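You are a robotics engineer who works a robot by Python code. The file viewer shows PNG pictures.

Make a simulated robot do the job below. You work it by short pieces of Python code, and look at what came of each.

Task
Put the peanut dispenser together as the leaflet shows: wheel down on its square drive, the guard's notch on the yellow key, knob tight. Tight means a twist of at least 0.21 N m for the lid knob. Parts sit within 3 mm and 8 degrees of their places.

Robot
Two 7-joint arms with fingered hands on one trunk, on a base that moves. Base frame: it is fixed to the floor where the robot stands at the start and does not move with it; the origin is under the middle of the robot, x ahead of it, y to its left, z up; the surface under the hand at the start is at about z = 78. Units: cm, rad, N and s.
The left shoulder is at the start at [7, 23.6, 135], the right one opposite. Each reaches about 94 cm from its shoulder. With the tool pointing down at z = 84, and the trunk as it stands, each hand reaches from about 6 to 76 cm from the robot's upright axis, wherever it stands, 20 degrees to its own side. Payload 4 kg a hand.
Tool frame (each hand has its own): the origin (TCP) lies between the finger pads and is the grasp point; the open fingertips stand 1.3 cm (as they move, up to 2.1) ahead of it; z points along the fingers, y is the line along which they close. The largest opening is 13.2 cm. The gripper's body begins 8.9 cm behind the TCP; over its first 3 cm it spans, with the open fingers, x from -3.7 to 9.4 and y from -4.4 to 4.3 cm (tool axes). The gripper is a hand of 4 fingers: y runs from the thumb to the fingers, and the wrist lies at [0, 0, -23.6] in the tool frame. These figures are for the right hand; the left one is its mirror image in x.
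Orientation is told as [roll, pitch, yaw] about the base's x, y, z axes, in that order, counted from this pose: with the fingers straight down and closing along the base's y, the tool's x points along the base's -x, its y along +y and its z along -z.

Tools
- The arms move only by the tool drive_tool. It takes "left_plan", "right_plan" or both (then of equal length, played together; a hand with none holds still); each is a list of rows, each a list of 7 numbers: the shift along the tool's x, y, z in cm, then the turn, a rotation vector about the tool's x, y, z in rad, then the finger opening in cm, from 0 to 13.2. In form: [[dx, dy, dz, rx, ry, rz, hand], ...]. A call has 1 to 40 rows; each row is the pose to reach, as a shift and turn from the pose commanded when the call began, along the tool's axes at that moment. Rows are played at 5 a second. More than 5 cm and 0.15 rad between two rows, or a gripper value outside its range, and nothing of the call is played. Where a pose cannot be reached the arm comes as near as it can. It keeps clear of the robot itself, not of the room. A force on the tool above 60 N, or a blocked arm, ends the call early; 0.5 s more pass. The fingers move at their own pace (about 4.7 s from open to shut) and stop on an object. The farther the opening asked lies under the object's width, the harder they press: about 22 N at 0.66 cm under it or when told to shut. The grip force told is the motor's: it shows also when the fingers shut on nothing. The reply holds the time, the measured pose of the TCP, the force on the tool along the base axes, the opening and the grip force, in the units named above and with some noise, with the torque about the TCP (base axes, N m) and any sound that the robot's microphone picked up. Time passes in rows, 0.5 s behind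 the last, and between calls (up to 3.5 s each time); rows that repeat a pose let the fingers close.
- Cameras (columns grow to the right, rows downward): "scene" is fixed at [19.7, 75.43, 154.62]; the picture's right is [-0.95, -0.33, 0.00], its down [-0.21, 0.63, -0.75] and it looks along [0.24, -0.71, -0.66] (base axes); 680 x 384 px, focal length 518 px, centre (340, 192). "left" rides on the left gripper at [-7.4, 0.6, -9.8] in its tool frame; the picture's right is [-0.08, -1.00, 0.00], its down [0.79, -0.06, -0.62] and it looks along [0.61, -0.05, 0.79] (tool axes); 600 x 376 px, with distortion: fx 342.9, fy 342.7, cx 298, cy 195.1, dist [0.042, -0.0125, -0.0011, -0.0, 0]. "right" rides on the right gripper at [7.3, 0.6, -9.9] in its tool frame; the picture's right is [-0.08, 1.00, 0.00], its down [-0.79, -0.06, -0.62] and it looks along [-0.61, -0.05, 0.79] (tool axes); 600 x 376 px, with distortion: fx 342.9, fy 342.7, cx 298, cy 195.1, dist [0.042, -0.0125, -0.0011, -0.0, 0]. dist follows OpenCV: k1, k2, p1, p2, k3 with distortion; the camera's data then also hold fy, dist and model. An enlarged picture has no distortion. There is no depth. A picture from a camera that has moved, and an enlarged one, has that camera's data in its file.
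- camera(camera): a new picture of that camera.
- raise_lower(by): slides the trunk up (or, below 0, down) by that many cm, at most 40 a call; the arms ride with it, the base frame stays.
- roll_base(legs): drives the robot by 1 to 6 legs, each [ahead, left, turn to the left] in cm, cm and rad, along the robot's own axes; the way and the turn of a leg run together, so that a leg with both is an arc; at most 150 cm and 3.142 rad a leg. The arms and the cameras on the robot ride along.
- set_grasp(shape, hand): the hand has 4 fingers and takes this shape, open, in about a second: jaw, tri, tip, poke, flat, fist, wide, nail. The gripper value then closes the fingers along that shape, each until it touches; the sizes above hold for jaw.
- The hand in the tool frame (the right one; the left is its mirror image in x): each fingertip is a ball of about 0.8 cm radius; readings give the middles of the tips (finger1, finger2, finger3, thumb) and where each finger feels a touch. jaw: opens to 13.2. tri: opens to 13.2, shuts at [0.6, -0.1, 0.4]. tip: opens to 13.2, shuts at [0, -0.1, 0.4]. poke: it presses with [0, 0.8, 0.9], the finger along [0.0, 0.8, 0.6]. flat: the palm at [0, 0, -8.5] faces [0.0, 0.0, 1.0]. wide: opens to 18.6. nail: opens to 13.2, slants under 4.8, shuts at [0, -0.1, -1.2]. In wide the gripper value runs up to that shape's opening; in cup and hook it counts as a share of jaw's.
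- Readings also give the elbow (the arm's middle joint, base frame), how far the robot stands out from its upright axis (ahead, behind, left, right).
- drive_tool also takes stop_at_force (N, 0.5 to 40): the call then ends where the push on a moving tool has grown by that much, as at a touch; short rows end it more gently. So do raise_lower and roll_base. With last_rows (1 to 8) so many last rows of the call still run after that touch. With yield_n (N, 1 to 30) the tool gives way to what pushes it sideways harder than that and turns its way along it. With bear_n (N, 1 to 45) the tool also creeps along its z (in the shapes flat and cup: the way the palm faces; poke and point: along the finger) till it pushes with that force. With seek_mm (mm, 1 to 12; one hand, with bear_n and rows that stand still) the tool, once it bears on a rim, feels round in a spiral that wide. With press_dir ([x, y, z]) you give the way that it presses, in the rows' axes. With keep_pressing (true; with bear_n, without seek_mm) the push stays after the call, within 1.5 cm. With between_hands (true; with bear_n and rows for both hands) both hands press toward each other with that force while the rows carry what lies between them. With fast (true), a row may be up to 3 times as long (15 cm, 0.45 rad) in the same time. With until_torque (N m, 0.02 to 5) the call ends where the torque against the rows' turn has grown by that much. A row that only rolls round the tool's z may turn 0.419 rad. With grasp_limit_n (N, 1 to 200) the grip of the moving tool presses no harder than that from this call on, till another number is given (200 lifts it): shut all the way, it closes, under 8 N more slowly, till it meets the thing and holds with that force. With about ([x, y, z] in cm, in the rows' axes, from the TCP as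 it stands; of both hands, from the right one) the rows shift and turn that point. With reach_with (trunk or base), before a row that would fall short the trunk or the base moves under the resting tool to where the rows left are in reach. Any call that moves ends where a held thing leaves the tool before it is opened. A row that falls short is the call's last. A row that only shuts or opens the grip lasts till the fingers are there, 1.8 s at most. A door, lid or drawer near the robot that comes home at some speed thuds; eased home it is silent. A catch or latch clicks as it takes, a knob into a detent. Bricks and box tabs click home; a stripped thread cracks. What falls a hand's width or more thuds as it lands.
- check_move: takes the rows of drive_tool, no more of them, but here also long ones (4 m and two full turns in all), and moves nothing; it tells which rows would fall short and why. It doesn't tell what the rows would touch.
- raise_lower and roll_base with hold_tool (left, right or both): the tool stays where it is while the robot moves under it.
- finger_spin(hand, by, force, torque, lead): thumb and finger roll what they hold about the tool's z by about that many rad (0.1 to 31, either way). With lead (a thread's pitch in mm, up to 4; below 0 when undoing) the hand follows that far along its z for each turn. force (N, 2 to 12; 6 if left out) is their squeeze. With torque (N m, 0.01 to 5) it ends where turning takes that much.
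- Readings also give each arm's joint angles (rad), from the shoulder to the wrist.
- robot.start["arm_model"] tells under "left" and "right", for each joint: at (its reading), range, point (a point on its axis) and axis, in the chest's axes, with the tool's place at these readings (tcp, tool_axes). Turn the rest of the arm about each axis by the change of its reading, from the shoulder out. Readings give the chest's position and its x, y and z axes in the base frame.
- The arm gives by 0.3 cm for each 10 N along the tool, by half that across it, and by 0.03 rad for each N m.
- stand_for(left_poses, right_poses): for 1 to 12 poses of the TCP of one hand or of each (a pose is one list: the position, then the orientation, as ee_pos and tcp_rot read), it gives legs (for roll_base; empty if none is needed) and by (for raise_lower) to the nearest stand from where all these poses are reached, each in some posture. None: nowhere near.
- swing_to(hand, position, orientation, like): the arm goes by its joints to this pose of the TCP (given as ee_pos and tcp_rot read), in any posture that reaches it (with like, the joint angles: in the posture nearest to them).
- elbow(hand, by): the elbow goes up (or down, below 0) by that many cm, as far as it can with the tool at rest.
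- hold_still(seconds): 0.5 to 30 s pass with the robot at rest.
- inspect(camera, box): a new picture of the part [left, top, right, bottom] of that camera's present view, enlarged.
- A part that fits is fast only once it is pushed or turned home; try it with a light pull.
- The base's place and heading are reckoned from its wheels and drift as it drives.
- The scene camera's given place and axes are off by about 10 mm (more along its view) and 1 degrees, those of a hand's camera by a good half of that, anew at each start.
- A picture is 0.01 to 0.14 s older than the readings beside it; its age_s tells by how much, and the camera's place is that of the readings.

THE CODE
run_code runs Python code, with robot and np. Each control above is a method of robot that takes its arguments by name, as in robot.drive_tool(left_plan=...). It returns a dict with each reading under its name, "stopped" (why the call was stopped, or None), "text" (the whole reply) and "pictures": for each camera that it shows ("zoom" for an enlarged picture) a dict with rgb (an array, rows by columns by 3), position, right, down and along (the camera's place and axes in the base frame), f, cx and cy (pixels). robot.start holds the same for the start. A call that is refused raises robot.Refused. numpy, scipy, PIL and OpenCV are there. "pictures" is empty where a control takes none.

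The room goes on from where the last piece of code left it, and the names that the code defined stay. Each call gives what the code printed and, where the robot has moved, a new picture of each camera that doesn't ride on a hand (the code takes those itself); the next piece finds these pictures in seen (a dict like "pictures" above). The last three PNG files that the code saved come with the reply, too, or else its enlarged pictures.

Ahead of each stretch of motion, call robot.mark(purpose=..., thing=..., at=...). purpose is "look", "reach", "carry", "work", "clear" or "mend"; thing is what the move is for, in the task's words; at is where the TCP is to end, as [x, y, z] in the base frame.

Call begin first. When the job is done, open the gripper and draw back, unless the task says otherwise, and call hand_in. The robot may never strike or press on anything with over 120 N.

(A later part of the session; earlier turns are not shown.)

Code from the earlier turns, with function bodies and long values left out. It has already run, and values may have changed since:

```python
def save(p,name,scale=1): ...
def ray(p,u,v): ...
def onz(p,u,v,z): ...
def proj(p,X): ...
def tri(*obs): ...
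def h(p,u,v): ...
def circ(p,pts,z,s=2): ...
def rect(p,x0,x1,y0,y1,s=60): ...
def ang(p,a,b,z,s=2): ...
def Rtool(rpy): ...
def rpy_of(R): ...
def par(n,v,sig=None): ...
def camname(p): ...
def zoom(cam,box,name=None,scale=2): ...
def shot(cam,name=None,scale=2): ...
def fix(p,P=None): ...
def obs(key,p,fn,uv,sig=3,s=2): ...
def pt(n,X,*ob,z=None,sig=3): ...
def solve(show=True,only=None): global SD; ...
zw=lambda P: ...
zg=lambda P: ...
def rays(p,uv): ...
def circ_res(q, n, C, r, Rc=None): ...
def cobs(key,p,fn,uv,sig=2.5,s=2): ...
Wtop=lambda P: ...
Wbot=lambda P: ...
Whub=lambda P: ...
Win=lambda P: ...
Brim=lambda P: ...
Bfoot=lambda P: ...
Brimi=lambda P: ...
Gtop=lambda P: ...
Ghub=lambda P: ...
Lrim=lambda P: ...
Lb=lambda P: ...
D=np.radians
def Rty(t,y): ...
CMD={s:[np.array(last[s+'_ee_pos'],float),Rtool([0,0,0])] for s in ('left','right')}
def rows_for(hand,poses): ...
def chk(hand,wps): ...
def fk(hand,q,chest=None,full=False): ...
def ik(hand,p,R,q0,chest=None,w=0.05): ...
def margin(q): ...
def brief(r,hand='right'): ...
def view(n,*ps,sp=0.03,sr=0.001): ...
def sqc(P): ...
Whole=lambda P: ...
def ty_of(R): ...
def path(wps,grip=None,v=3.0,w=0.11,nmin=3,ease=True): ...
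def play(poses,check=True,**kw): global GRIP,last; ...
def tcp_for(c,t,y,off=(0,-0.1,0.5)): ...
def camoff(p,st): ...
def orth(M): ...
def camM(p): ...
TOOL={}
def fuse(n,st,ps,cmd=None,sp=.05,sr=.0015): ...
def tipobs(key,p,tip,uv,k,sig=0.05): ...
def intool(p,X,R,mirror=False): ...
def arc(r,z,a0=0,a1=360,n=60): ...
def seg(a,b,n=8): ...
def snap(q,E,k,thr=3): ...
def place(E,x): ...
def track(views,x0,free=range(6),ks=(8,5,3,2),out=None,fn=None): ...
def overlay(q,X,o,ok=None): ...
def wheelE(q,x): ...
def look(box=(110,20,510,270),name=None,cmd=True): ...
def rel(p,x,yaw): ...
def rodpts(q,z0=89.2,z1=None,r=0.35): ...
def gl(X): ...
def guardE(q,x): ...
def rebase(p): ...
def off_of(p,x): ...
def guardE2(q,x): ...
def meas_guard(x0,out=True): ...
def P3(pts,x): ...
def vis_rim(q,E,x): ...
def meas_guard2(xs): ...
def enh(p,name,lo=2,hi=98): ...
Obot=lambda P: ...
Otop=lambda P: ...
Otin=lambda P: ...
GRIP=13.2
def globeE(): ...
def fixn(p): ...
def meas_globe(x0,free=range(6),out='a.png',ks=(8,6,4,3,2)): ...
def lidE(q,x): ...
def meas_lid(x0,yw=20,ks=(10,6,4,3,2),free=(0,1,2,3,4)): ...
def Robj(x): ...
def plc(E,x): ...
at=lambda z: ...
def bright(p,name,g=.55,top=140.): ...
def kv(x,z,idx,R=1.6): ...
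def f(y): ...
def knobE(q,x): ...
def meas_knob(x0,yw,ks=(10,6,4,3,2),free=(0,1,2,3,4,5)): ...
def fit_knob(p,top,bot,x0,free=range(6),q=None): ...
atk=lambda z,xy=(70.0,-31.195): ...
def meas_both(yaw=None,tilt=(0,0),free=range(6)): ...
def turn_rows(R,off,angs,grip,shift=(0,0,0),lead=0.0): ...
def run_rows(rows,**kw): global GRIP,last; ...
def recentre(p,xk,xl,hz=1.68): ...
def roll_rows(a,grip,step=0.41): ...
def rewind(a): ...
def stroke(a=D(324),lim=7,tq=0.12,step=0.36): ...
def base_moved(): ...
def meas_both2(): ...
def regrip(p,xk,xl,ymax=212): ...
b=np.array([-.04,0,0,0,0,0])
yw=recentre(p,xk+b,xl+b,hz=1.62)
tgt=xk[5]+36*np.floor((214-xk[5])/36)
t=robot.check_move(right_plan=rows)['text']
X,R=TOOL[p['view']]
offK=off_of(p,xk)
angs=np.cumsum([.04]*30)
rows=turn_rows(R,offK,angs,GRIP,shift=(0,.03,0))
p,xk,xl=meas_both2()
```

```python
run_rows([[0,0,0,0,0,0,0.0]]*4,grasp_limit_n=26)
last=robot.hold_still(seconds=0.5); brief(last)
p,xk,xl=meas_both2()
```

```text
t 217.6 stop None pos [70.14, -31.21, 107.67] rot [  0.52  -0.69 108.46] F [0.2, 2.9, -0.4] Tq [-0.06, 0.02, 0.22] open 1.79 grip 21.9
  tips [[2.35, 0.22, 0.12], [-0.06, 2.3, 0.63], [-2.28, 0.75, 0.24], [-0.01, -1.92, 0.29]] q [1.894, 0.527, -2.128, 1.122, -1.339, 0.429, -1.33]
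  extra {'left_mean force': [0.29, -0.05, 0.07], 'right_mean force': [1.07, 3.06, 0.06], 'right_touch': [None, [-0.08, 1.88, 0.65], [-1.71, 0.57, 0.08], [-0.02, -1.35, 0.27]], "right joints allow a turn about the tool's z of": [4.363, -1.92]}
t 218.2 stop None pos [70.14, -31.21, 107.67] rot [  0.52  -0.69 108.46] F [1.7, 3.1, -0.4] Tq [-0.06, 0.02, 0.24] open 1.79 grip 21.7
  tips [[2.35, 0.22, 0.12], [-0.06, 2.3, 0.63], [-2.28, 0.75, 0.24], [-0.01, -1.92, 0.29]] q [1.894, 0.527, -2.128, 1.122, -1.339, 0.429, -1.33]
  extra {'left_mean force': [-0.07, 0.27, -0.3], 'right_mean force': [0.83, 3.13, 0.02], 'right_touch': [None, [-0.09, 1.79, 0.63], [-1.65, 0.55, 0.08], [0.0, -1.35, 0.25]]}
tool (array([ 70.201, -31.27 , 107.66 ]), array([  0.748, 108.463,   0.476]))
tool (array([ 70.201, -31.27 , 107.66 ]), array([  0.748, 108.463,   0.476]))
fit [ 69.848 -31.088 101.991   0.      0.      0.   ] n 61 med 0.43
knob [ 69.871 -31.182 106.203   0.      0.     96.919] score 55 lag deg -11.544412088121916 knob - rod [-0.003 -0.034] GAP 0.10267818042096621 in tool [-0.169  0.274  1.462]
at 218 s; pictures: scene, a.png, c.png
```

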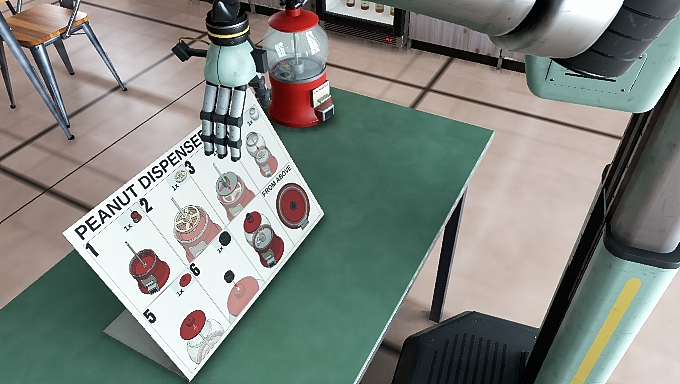

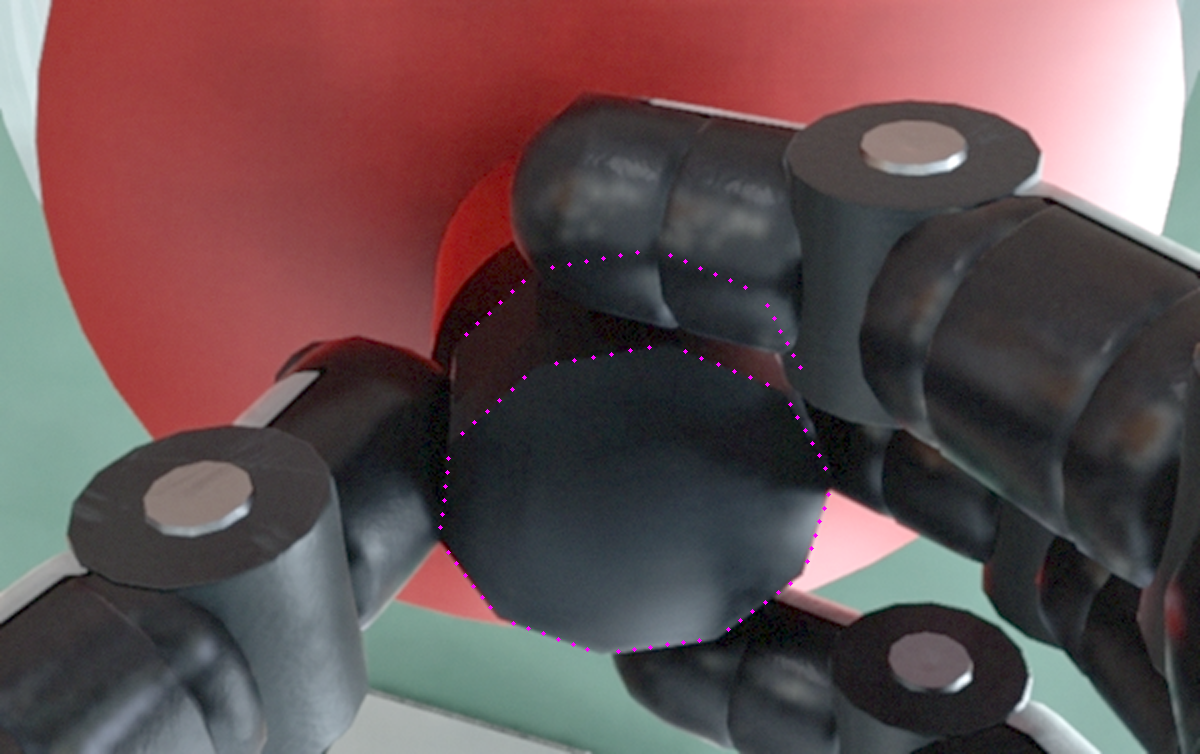

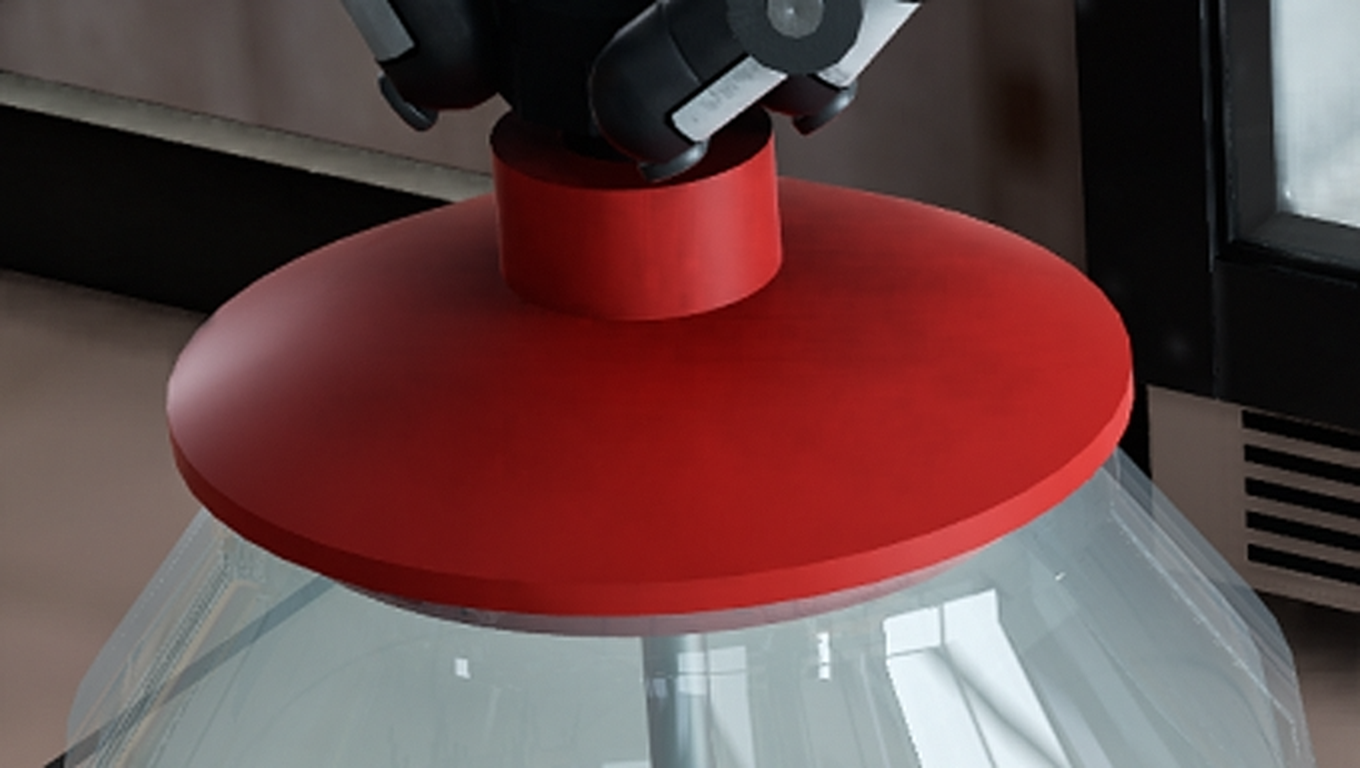

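```python
X,R=TOOL[p['view']]; offK=off_of(p,xk)
angs=np.cumsum([.035]*6); rows=turn_rows(R,offK,angs,GRIP,shift=(0.01,.04,0))
run_rows(rows,until_torque=0.12)
last=robot.hold_still(seconds=0.5); brief(last)
p,xk,xl=meas_both2(); base_moved()
```

```text
t 220.3 stop None pos [70.09, -31.32, 107.76] rot [ 0.23 -0.52 96.77] F [-0.2, 1.9, -0.4] Tq [-0.03, 0.08, 0.33] open 1.78 grip 22.2
  tips [[2.35, 0.22, 0.12], [-0.06, 2.3, 0.63], [-2.28, 0.75, 0.24], [-0.01, -1.92, 0.29]] q [1.901, 0.529, -2.138, 1.131, -1.328, 0.433, -1.117]
  extra {'right_touch': [None, [-0.13, 1.82, 0.65], [-1.65, 0.57, 0.28], [0.12, -1.32, 0.22]], "right joints allow a turn about the tool's z of": [4.189, -2.094]}
t 220.8 stop None pos [70.09, -31.32, 107.76] rot [ 0.4  -0.69 96.89] F [0.8, 3.1, 0.3] Tq [-0.02, 0.01, 0.36] open 1.78 grip 21.4
  tips [[2.35, 0.22, 0.12], [-0.06, 2.3, 0.63], [-2.28, 0.75, 0.24], [-0.01, -1.92, 0.29]] q [1.901, 0.529, -2.138, 1.131, -1.33, 0.433, -1.117]
  extra {'left_mean force': [0.09, 0.26, 0.0], 'right_mean force': [0.42, 2.69, 0.26], 'right_touch': [None, [-0.03, 1.79, 0.58], [-1.66, 0.62, 0.23], [0.13, -1.33, 0.29]]}
tool (array([ 70.19 , -31.332, 107.729]), array([ 0.641, 96.836,  0.415]))
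tool (array([ 70.19 , -31.332, 107.729]), array([ 0.641, 96.836,  0.415]))
fit [ 69.844 -31.117 102.023   0.      0.      0.   ] n 64 med 0.32
knob [ 69.865 -31.209 106.251   0.      0.     89.42 ] score 47 lag deg -7.41613642408106 knob - rod [-0.004 -0.031] GAP 0.1178988022607399 in tool [-0.144  0.297  1.482]
base shift px [0.   0.01]
at 221 s; pictures: scene, a.png, c.png
```

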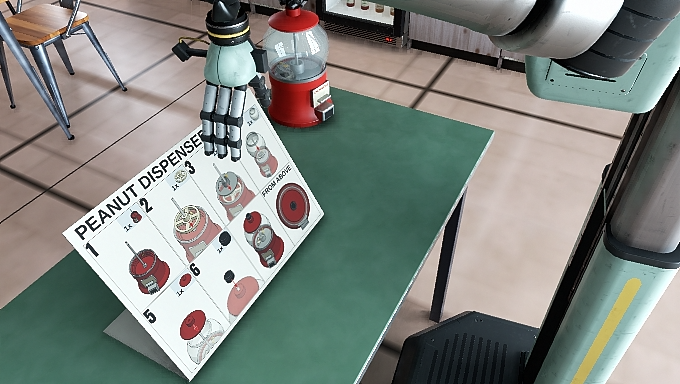

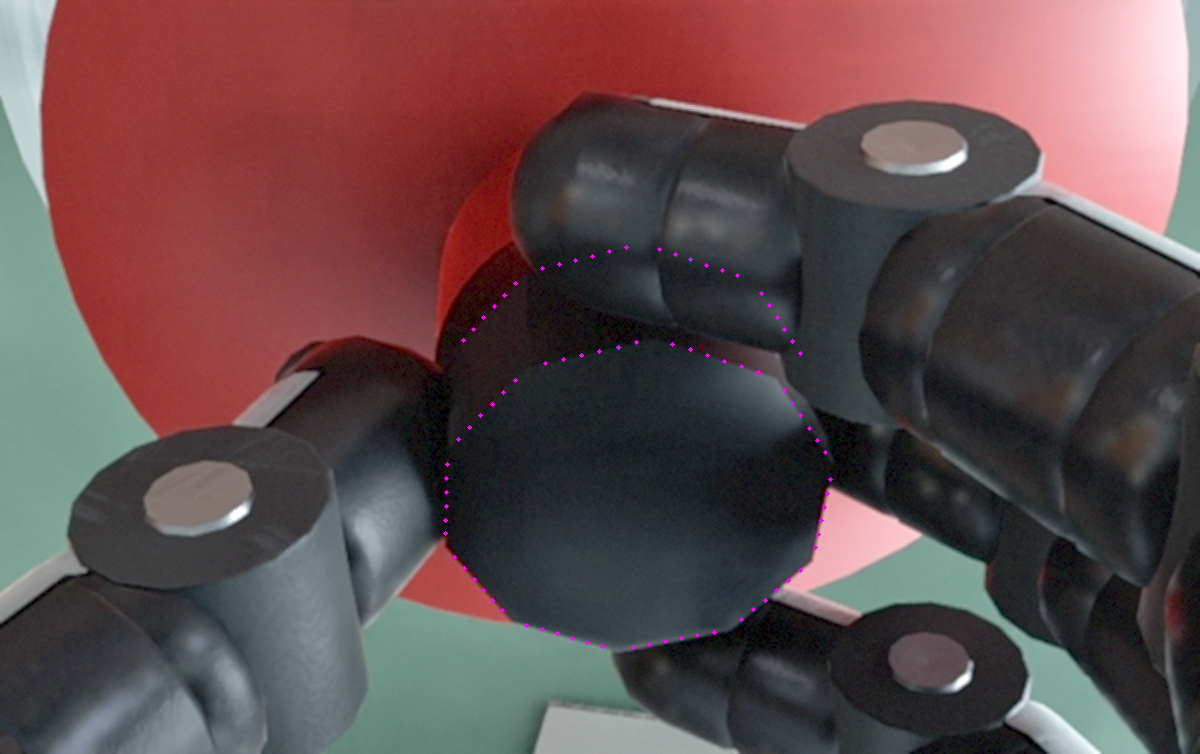

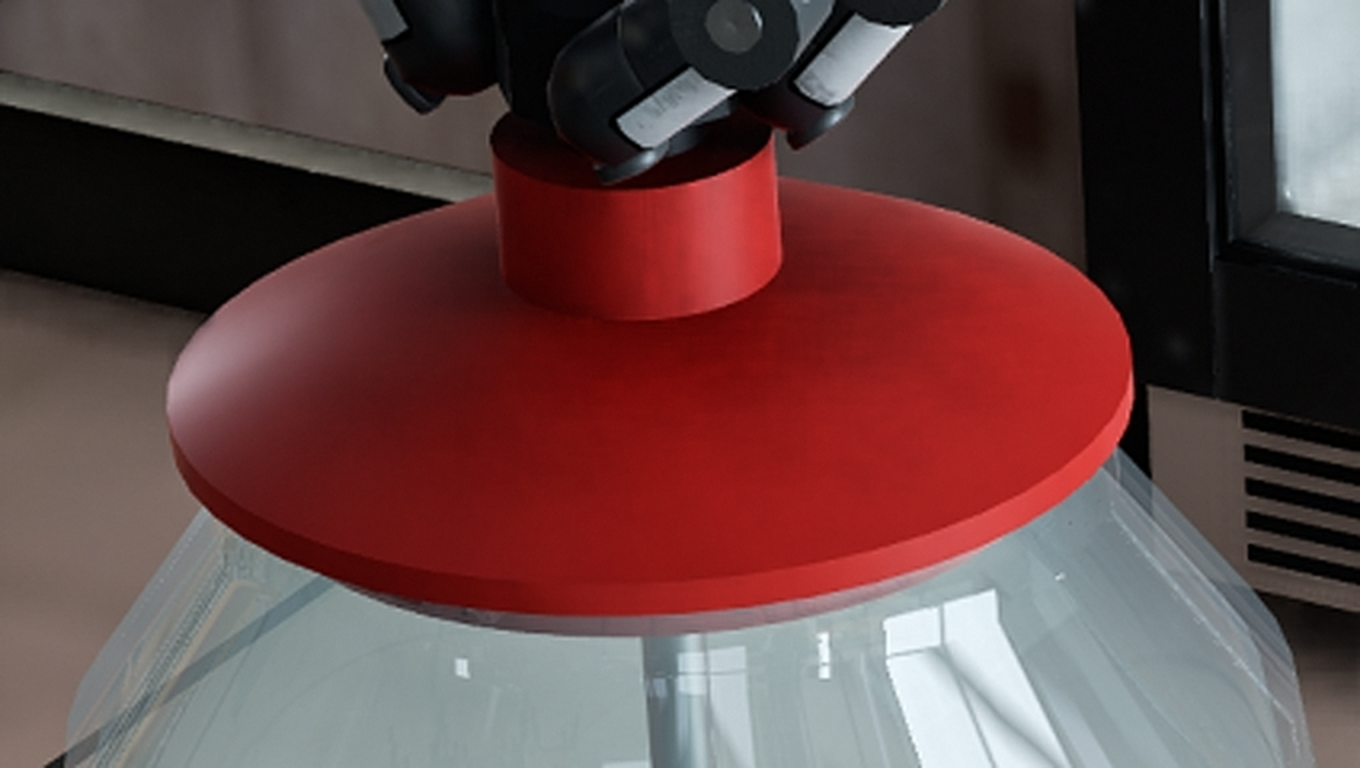

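```python
c,R=CMD['right']
robot.mark(purpose='clear',thing='knob',at=[52,-33,120])
play([(c,R,6.0),(c+[0,0,.05],R,6.0),(c+[0,0,.15],R,6.0)]+path([(c[0]-.3,c[1],c[2]+5,0,95)],grip=9,v=2.0))
r50=look((150,20,450,208),cmd=False); q=fix(r50); q['rgb']=(np.clip(r50['rgb']/200.,0,1)**.55*255).astype(np.uint8)
xl50=track([(q,lidE(q,xl))],xl,free=[0,1,2],ks=(10,6,3,2))
x0=np.r_[xk[:3]-xl[:3]+xl50[:3],xk[3:]]; xk50=track([(q,knobE(q,x0))],x0,free=(0,1,2,5),ks=(5,3,2),out=['a.png'])
play(path([(62,-32,117,0,75),(52,-33,120,0,50)],grip=13.2,v=2.8))
sF=zoom('scene',[180,0,410,132],'b.png'); sF2=zoom('scene',[245,40,357,103],'c.png'); base_moved()
```

```text
t 224.0 stop None pos [69.89, -31.51, 112.59] rot [ 0.11 -0.17 94.25] F [-0.7, 0.0, 0.0] Tq [-0.01, 0.0, 0.01] open 8.58 grip 0.1
  tips [[2.27, 5.33, 0.46], [-0.01, 5.22, 0.67], [-2.24, 5.18, 0.59], [-0.06, -5.41, 0.43]] q [2.018, 0.513, -2.208, 1.155, -1.356, 0.517, -1.072]
  extra {"right joints allow a turn about the tool's z of": [4.014, -2.094]}
  cmd [ 69.79 -31.32 112.76] pics []
tool (array([ 69.929, -31.528, 112.583]), array([ 0.22 , 94.265,  0.17 ]))
fit [ 69.974 -31.101 101.938   0.      0.      0.   ] n 81 med 0.23
fit [ 69.983 -31.175 106.158   0.      0.     89.909] n 84 med 0.22
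t 226.4 stop None pos [51.89, -32.97, 119.84] rot [ 0.   -0.23 49.39] F [0.0, -0.2, 0.8] Tq [0.01, -0.01, 0.01] open 13.15 grip 0.0
  tips [[2.26, 7.4, 0.6], [0.03, 7.41, 0.5], [-2.26, 7.36, 0.52], [0.0, -7.48, 0.39]] q [2.534, 0.888, -2.344, 1.977, -1.389, 0.518, 0.047]
  extra {"right joints allow a turn about the tool's z of": [2.967, -2.967]}
  cmd [ 52. -33. 120.] pics []
base shift px [ 0.   -0.01]
at 226 s; pictures: scene, a.png, b.png, c.png
```

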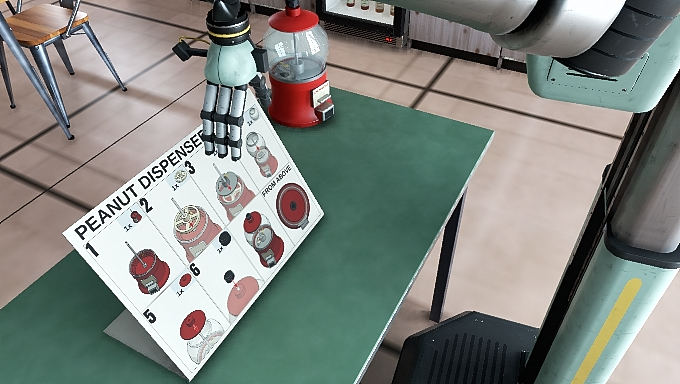

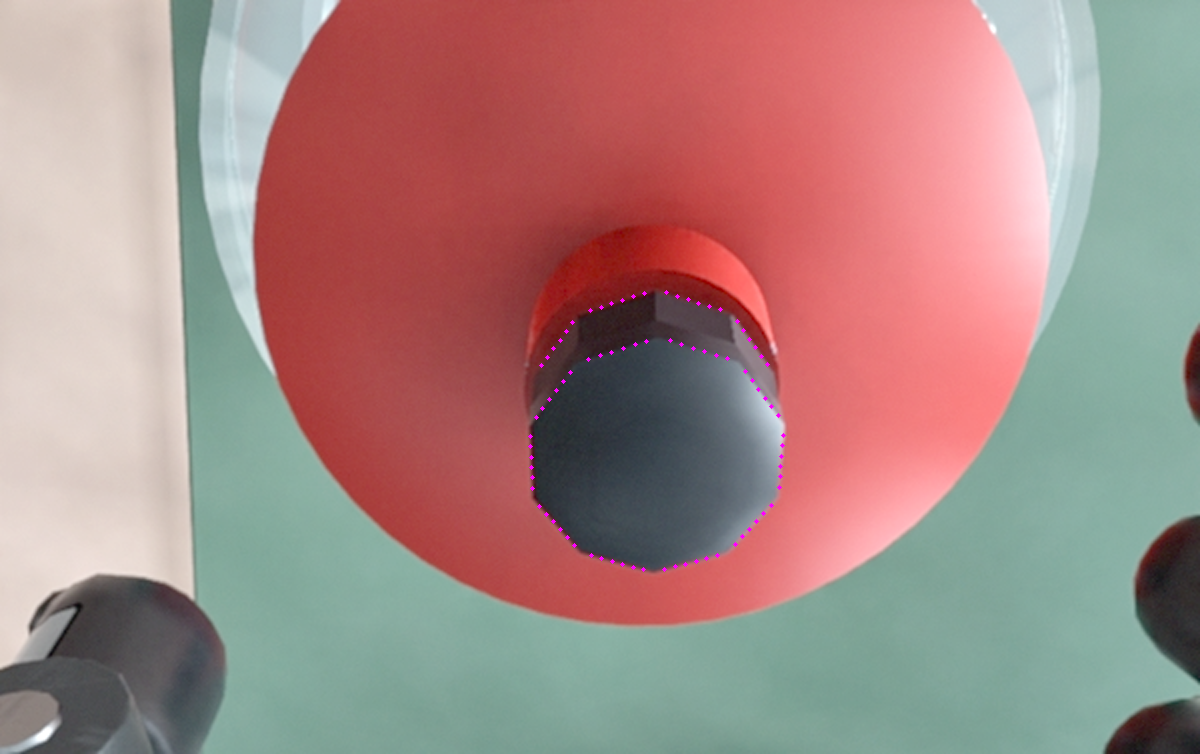

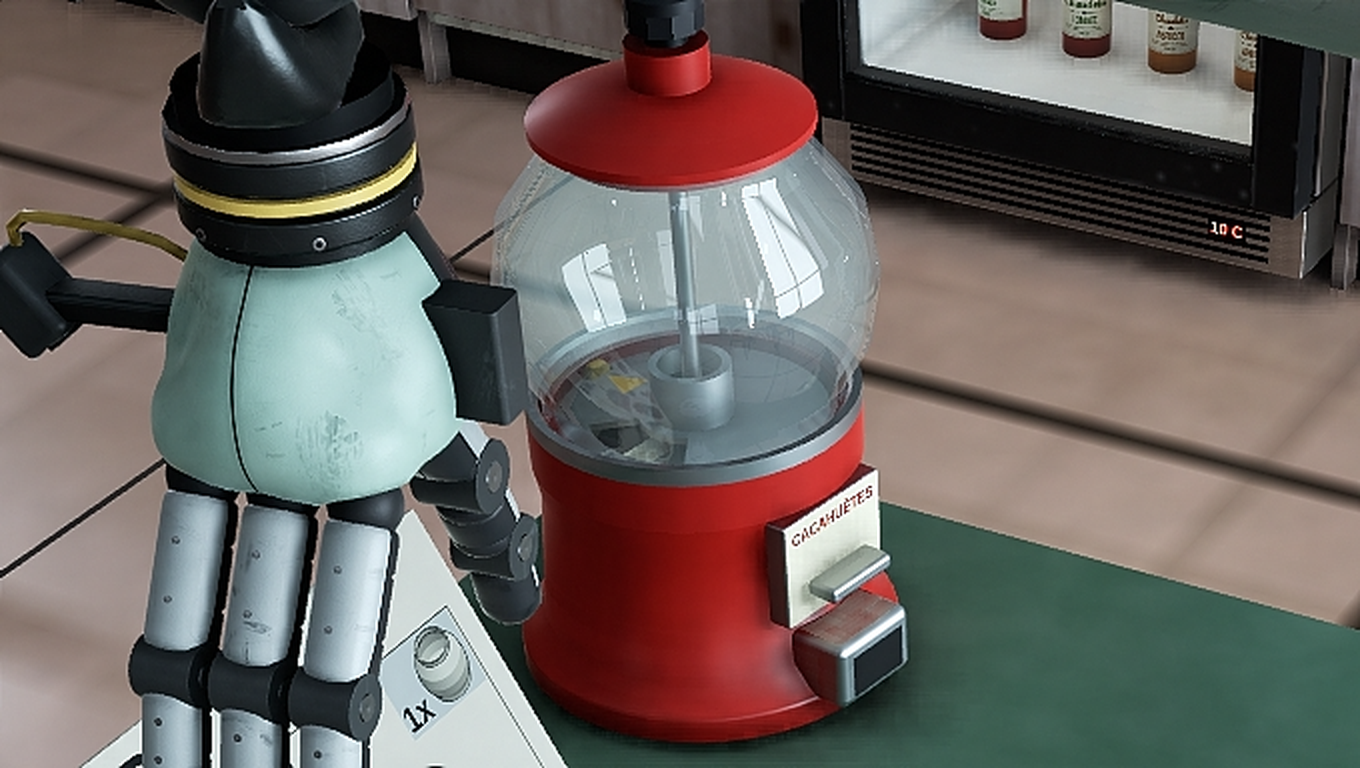

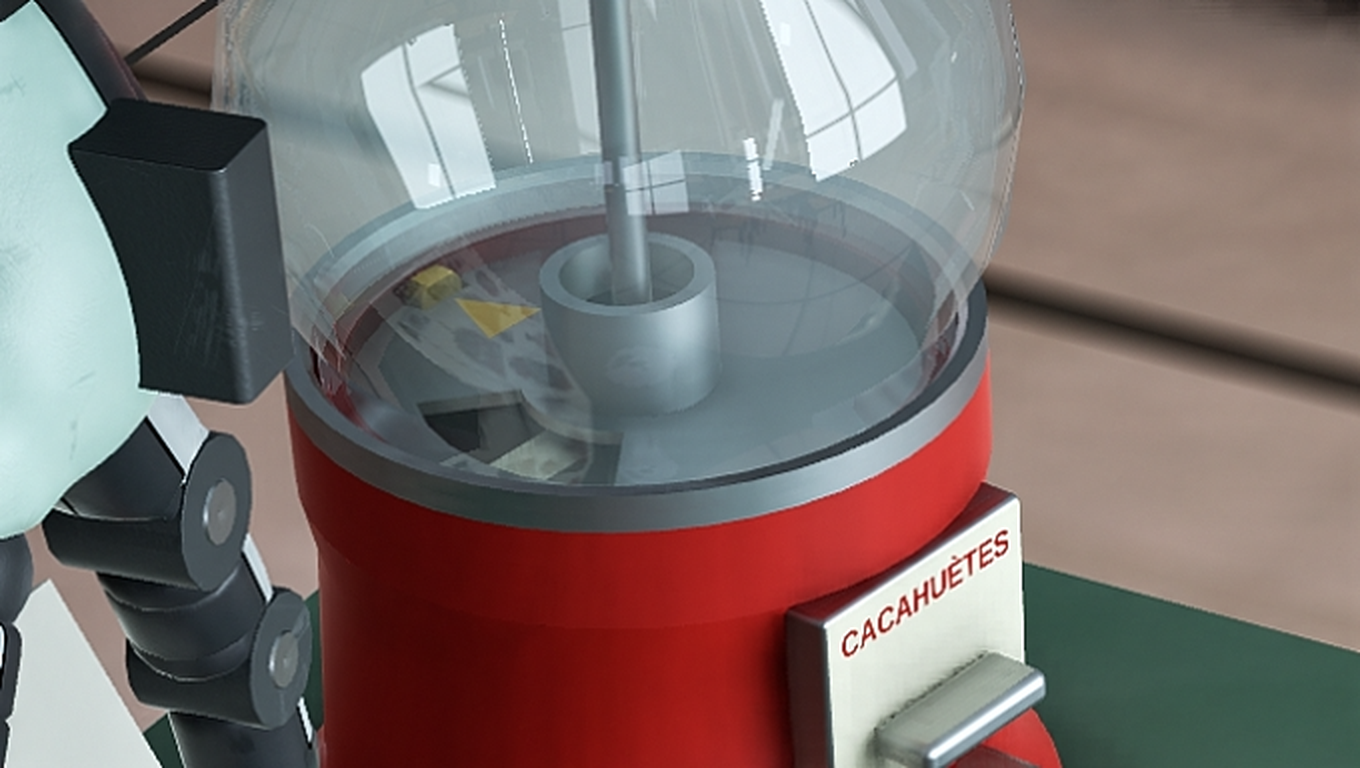

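Request:
hand_in()

```text
Handed in.
```

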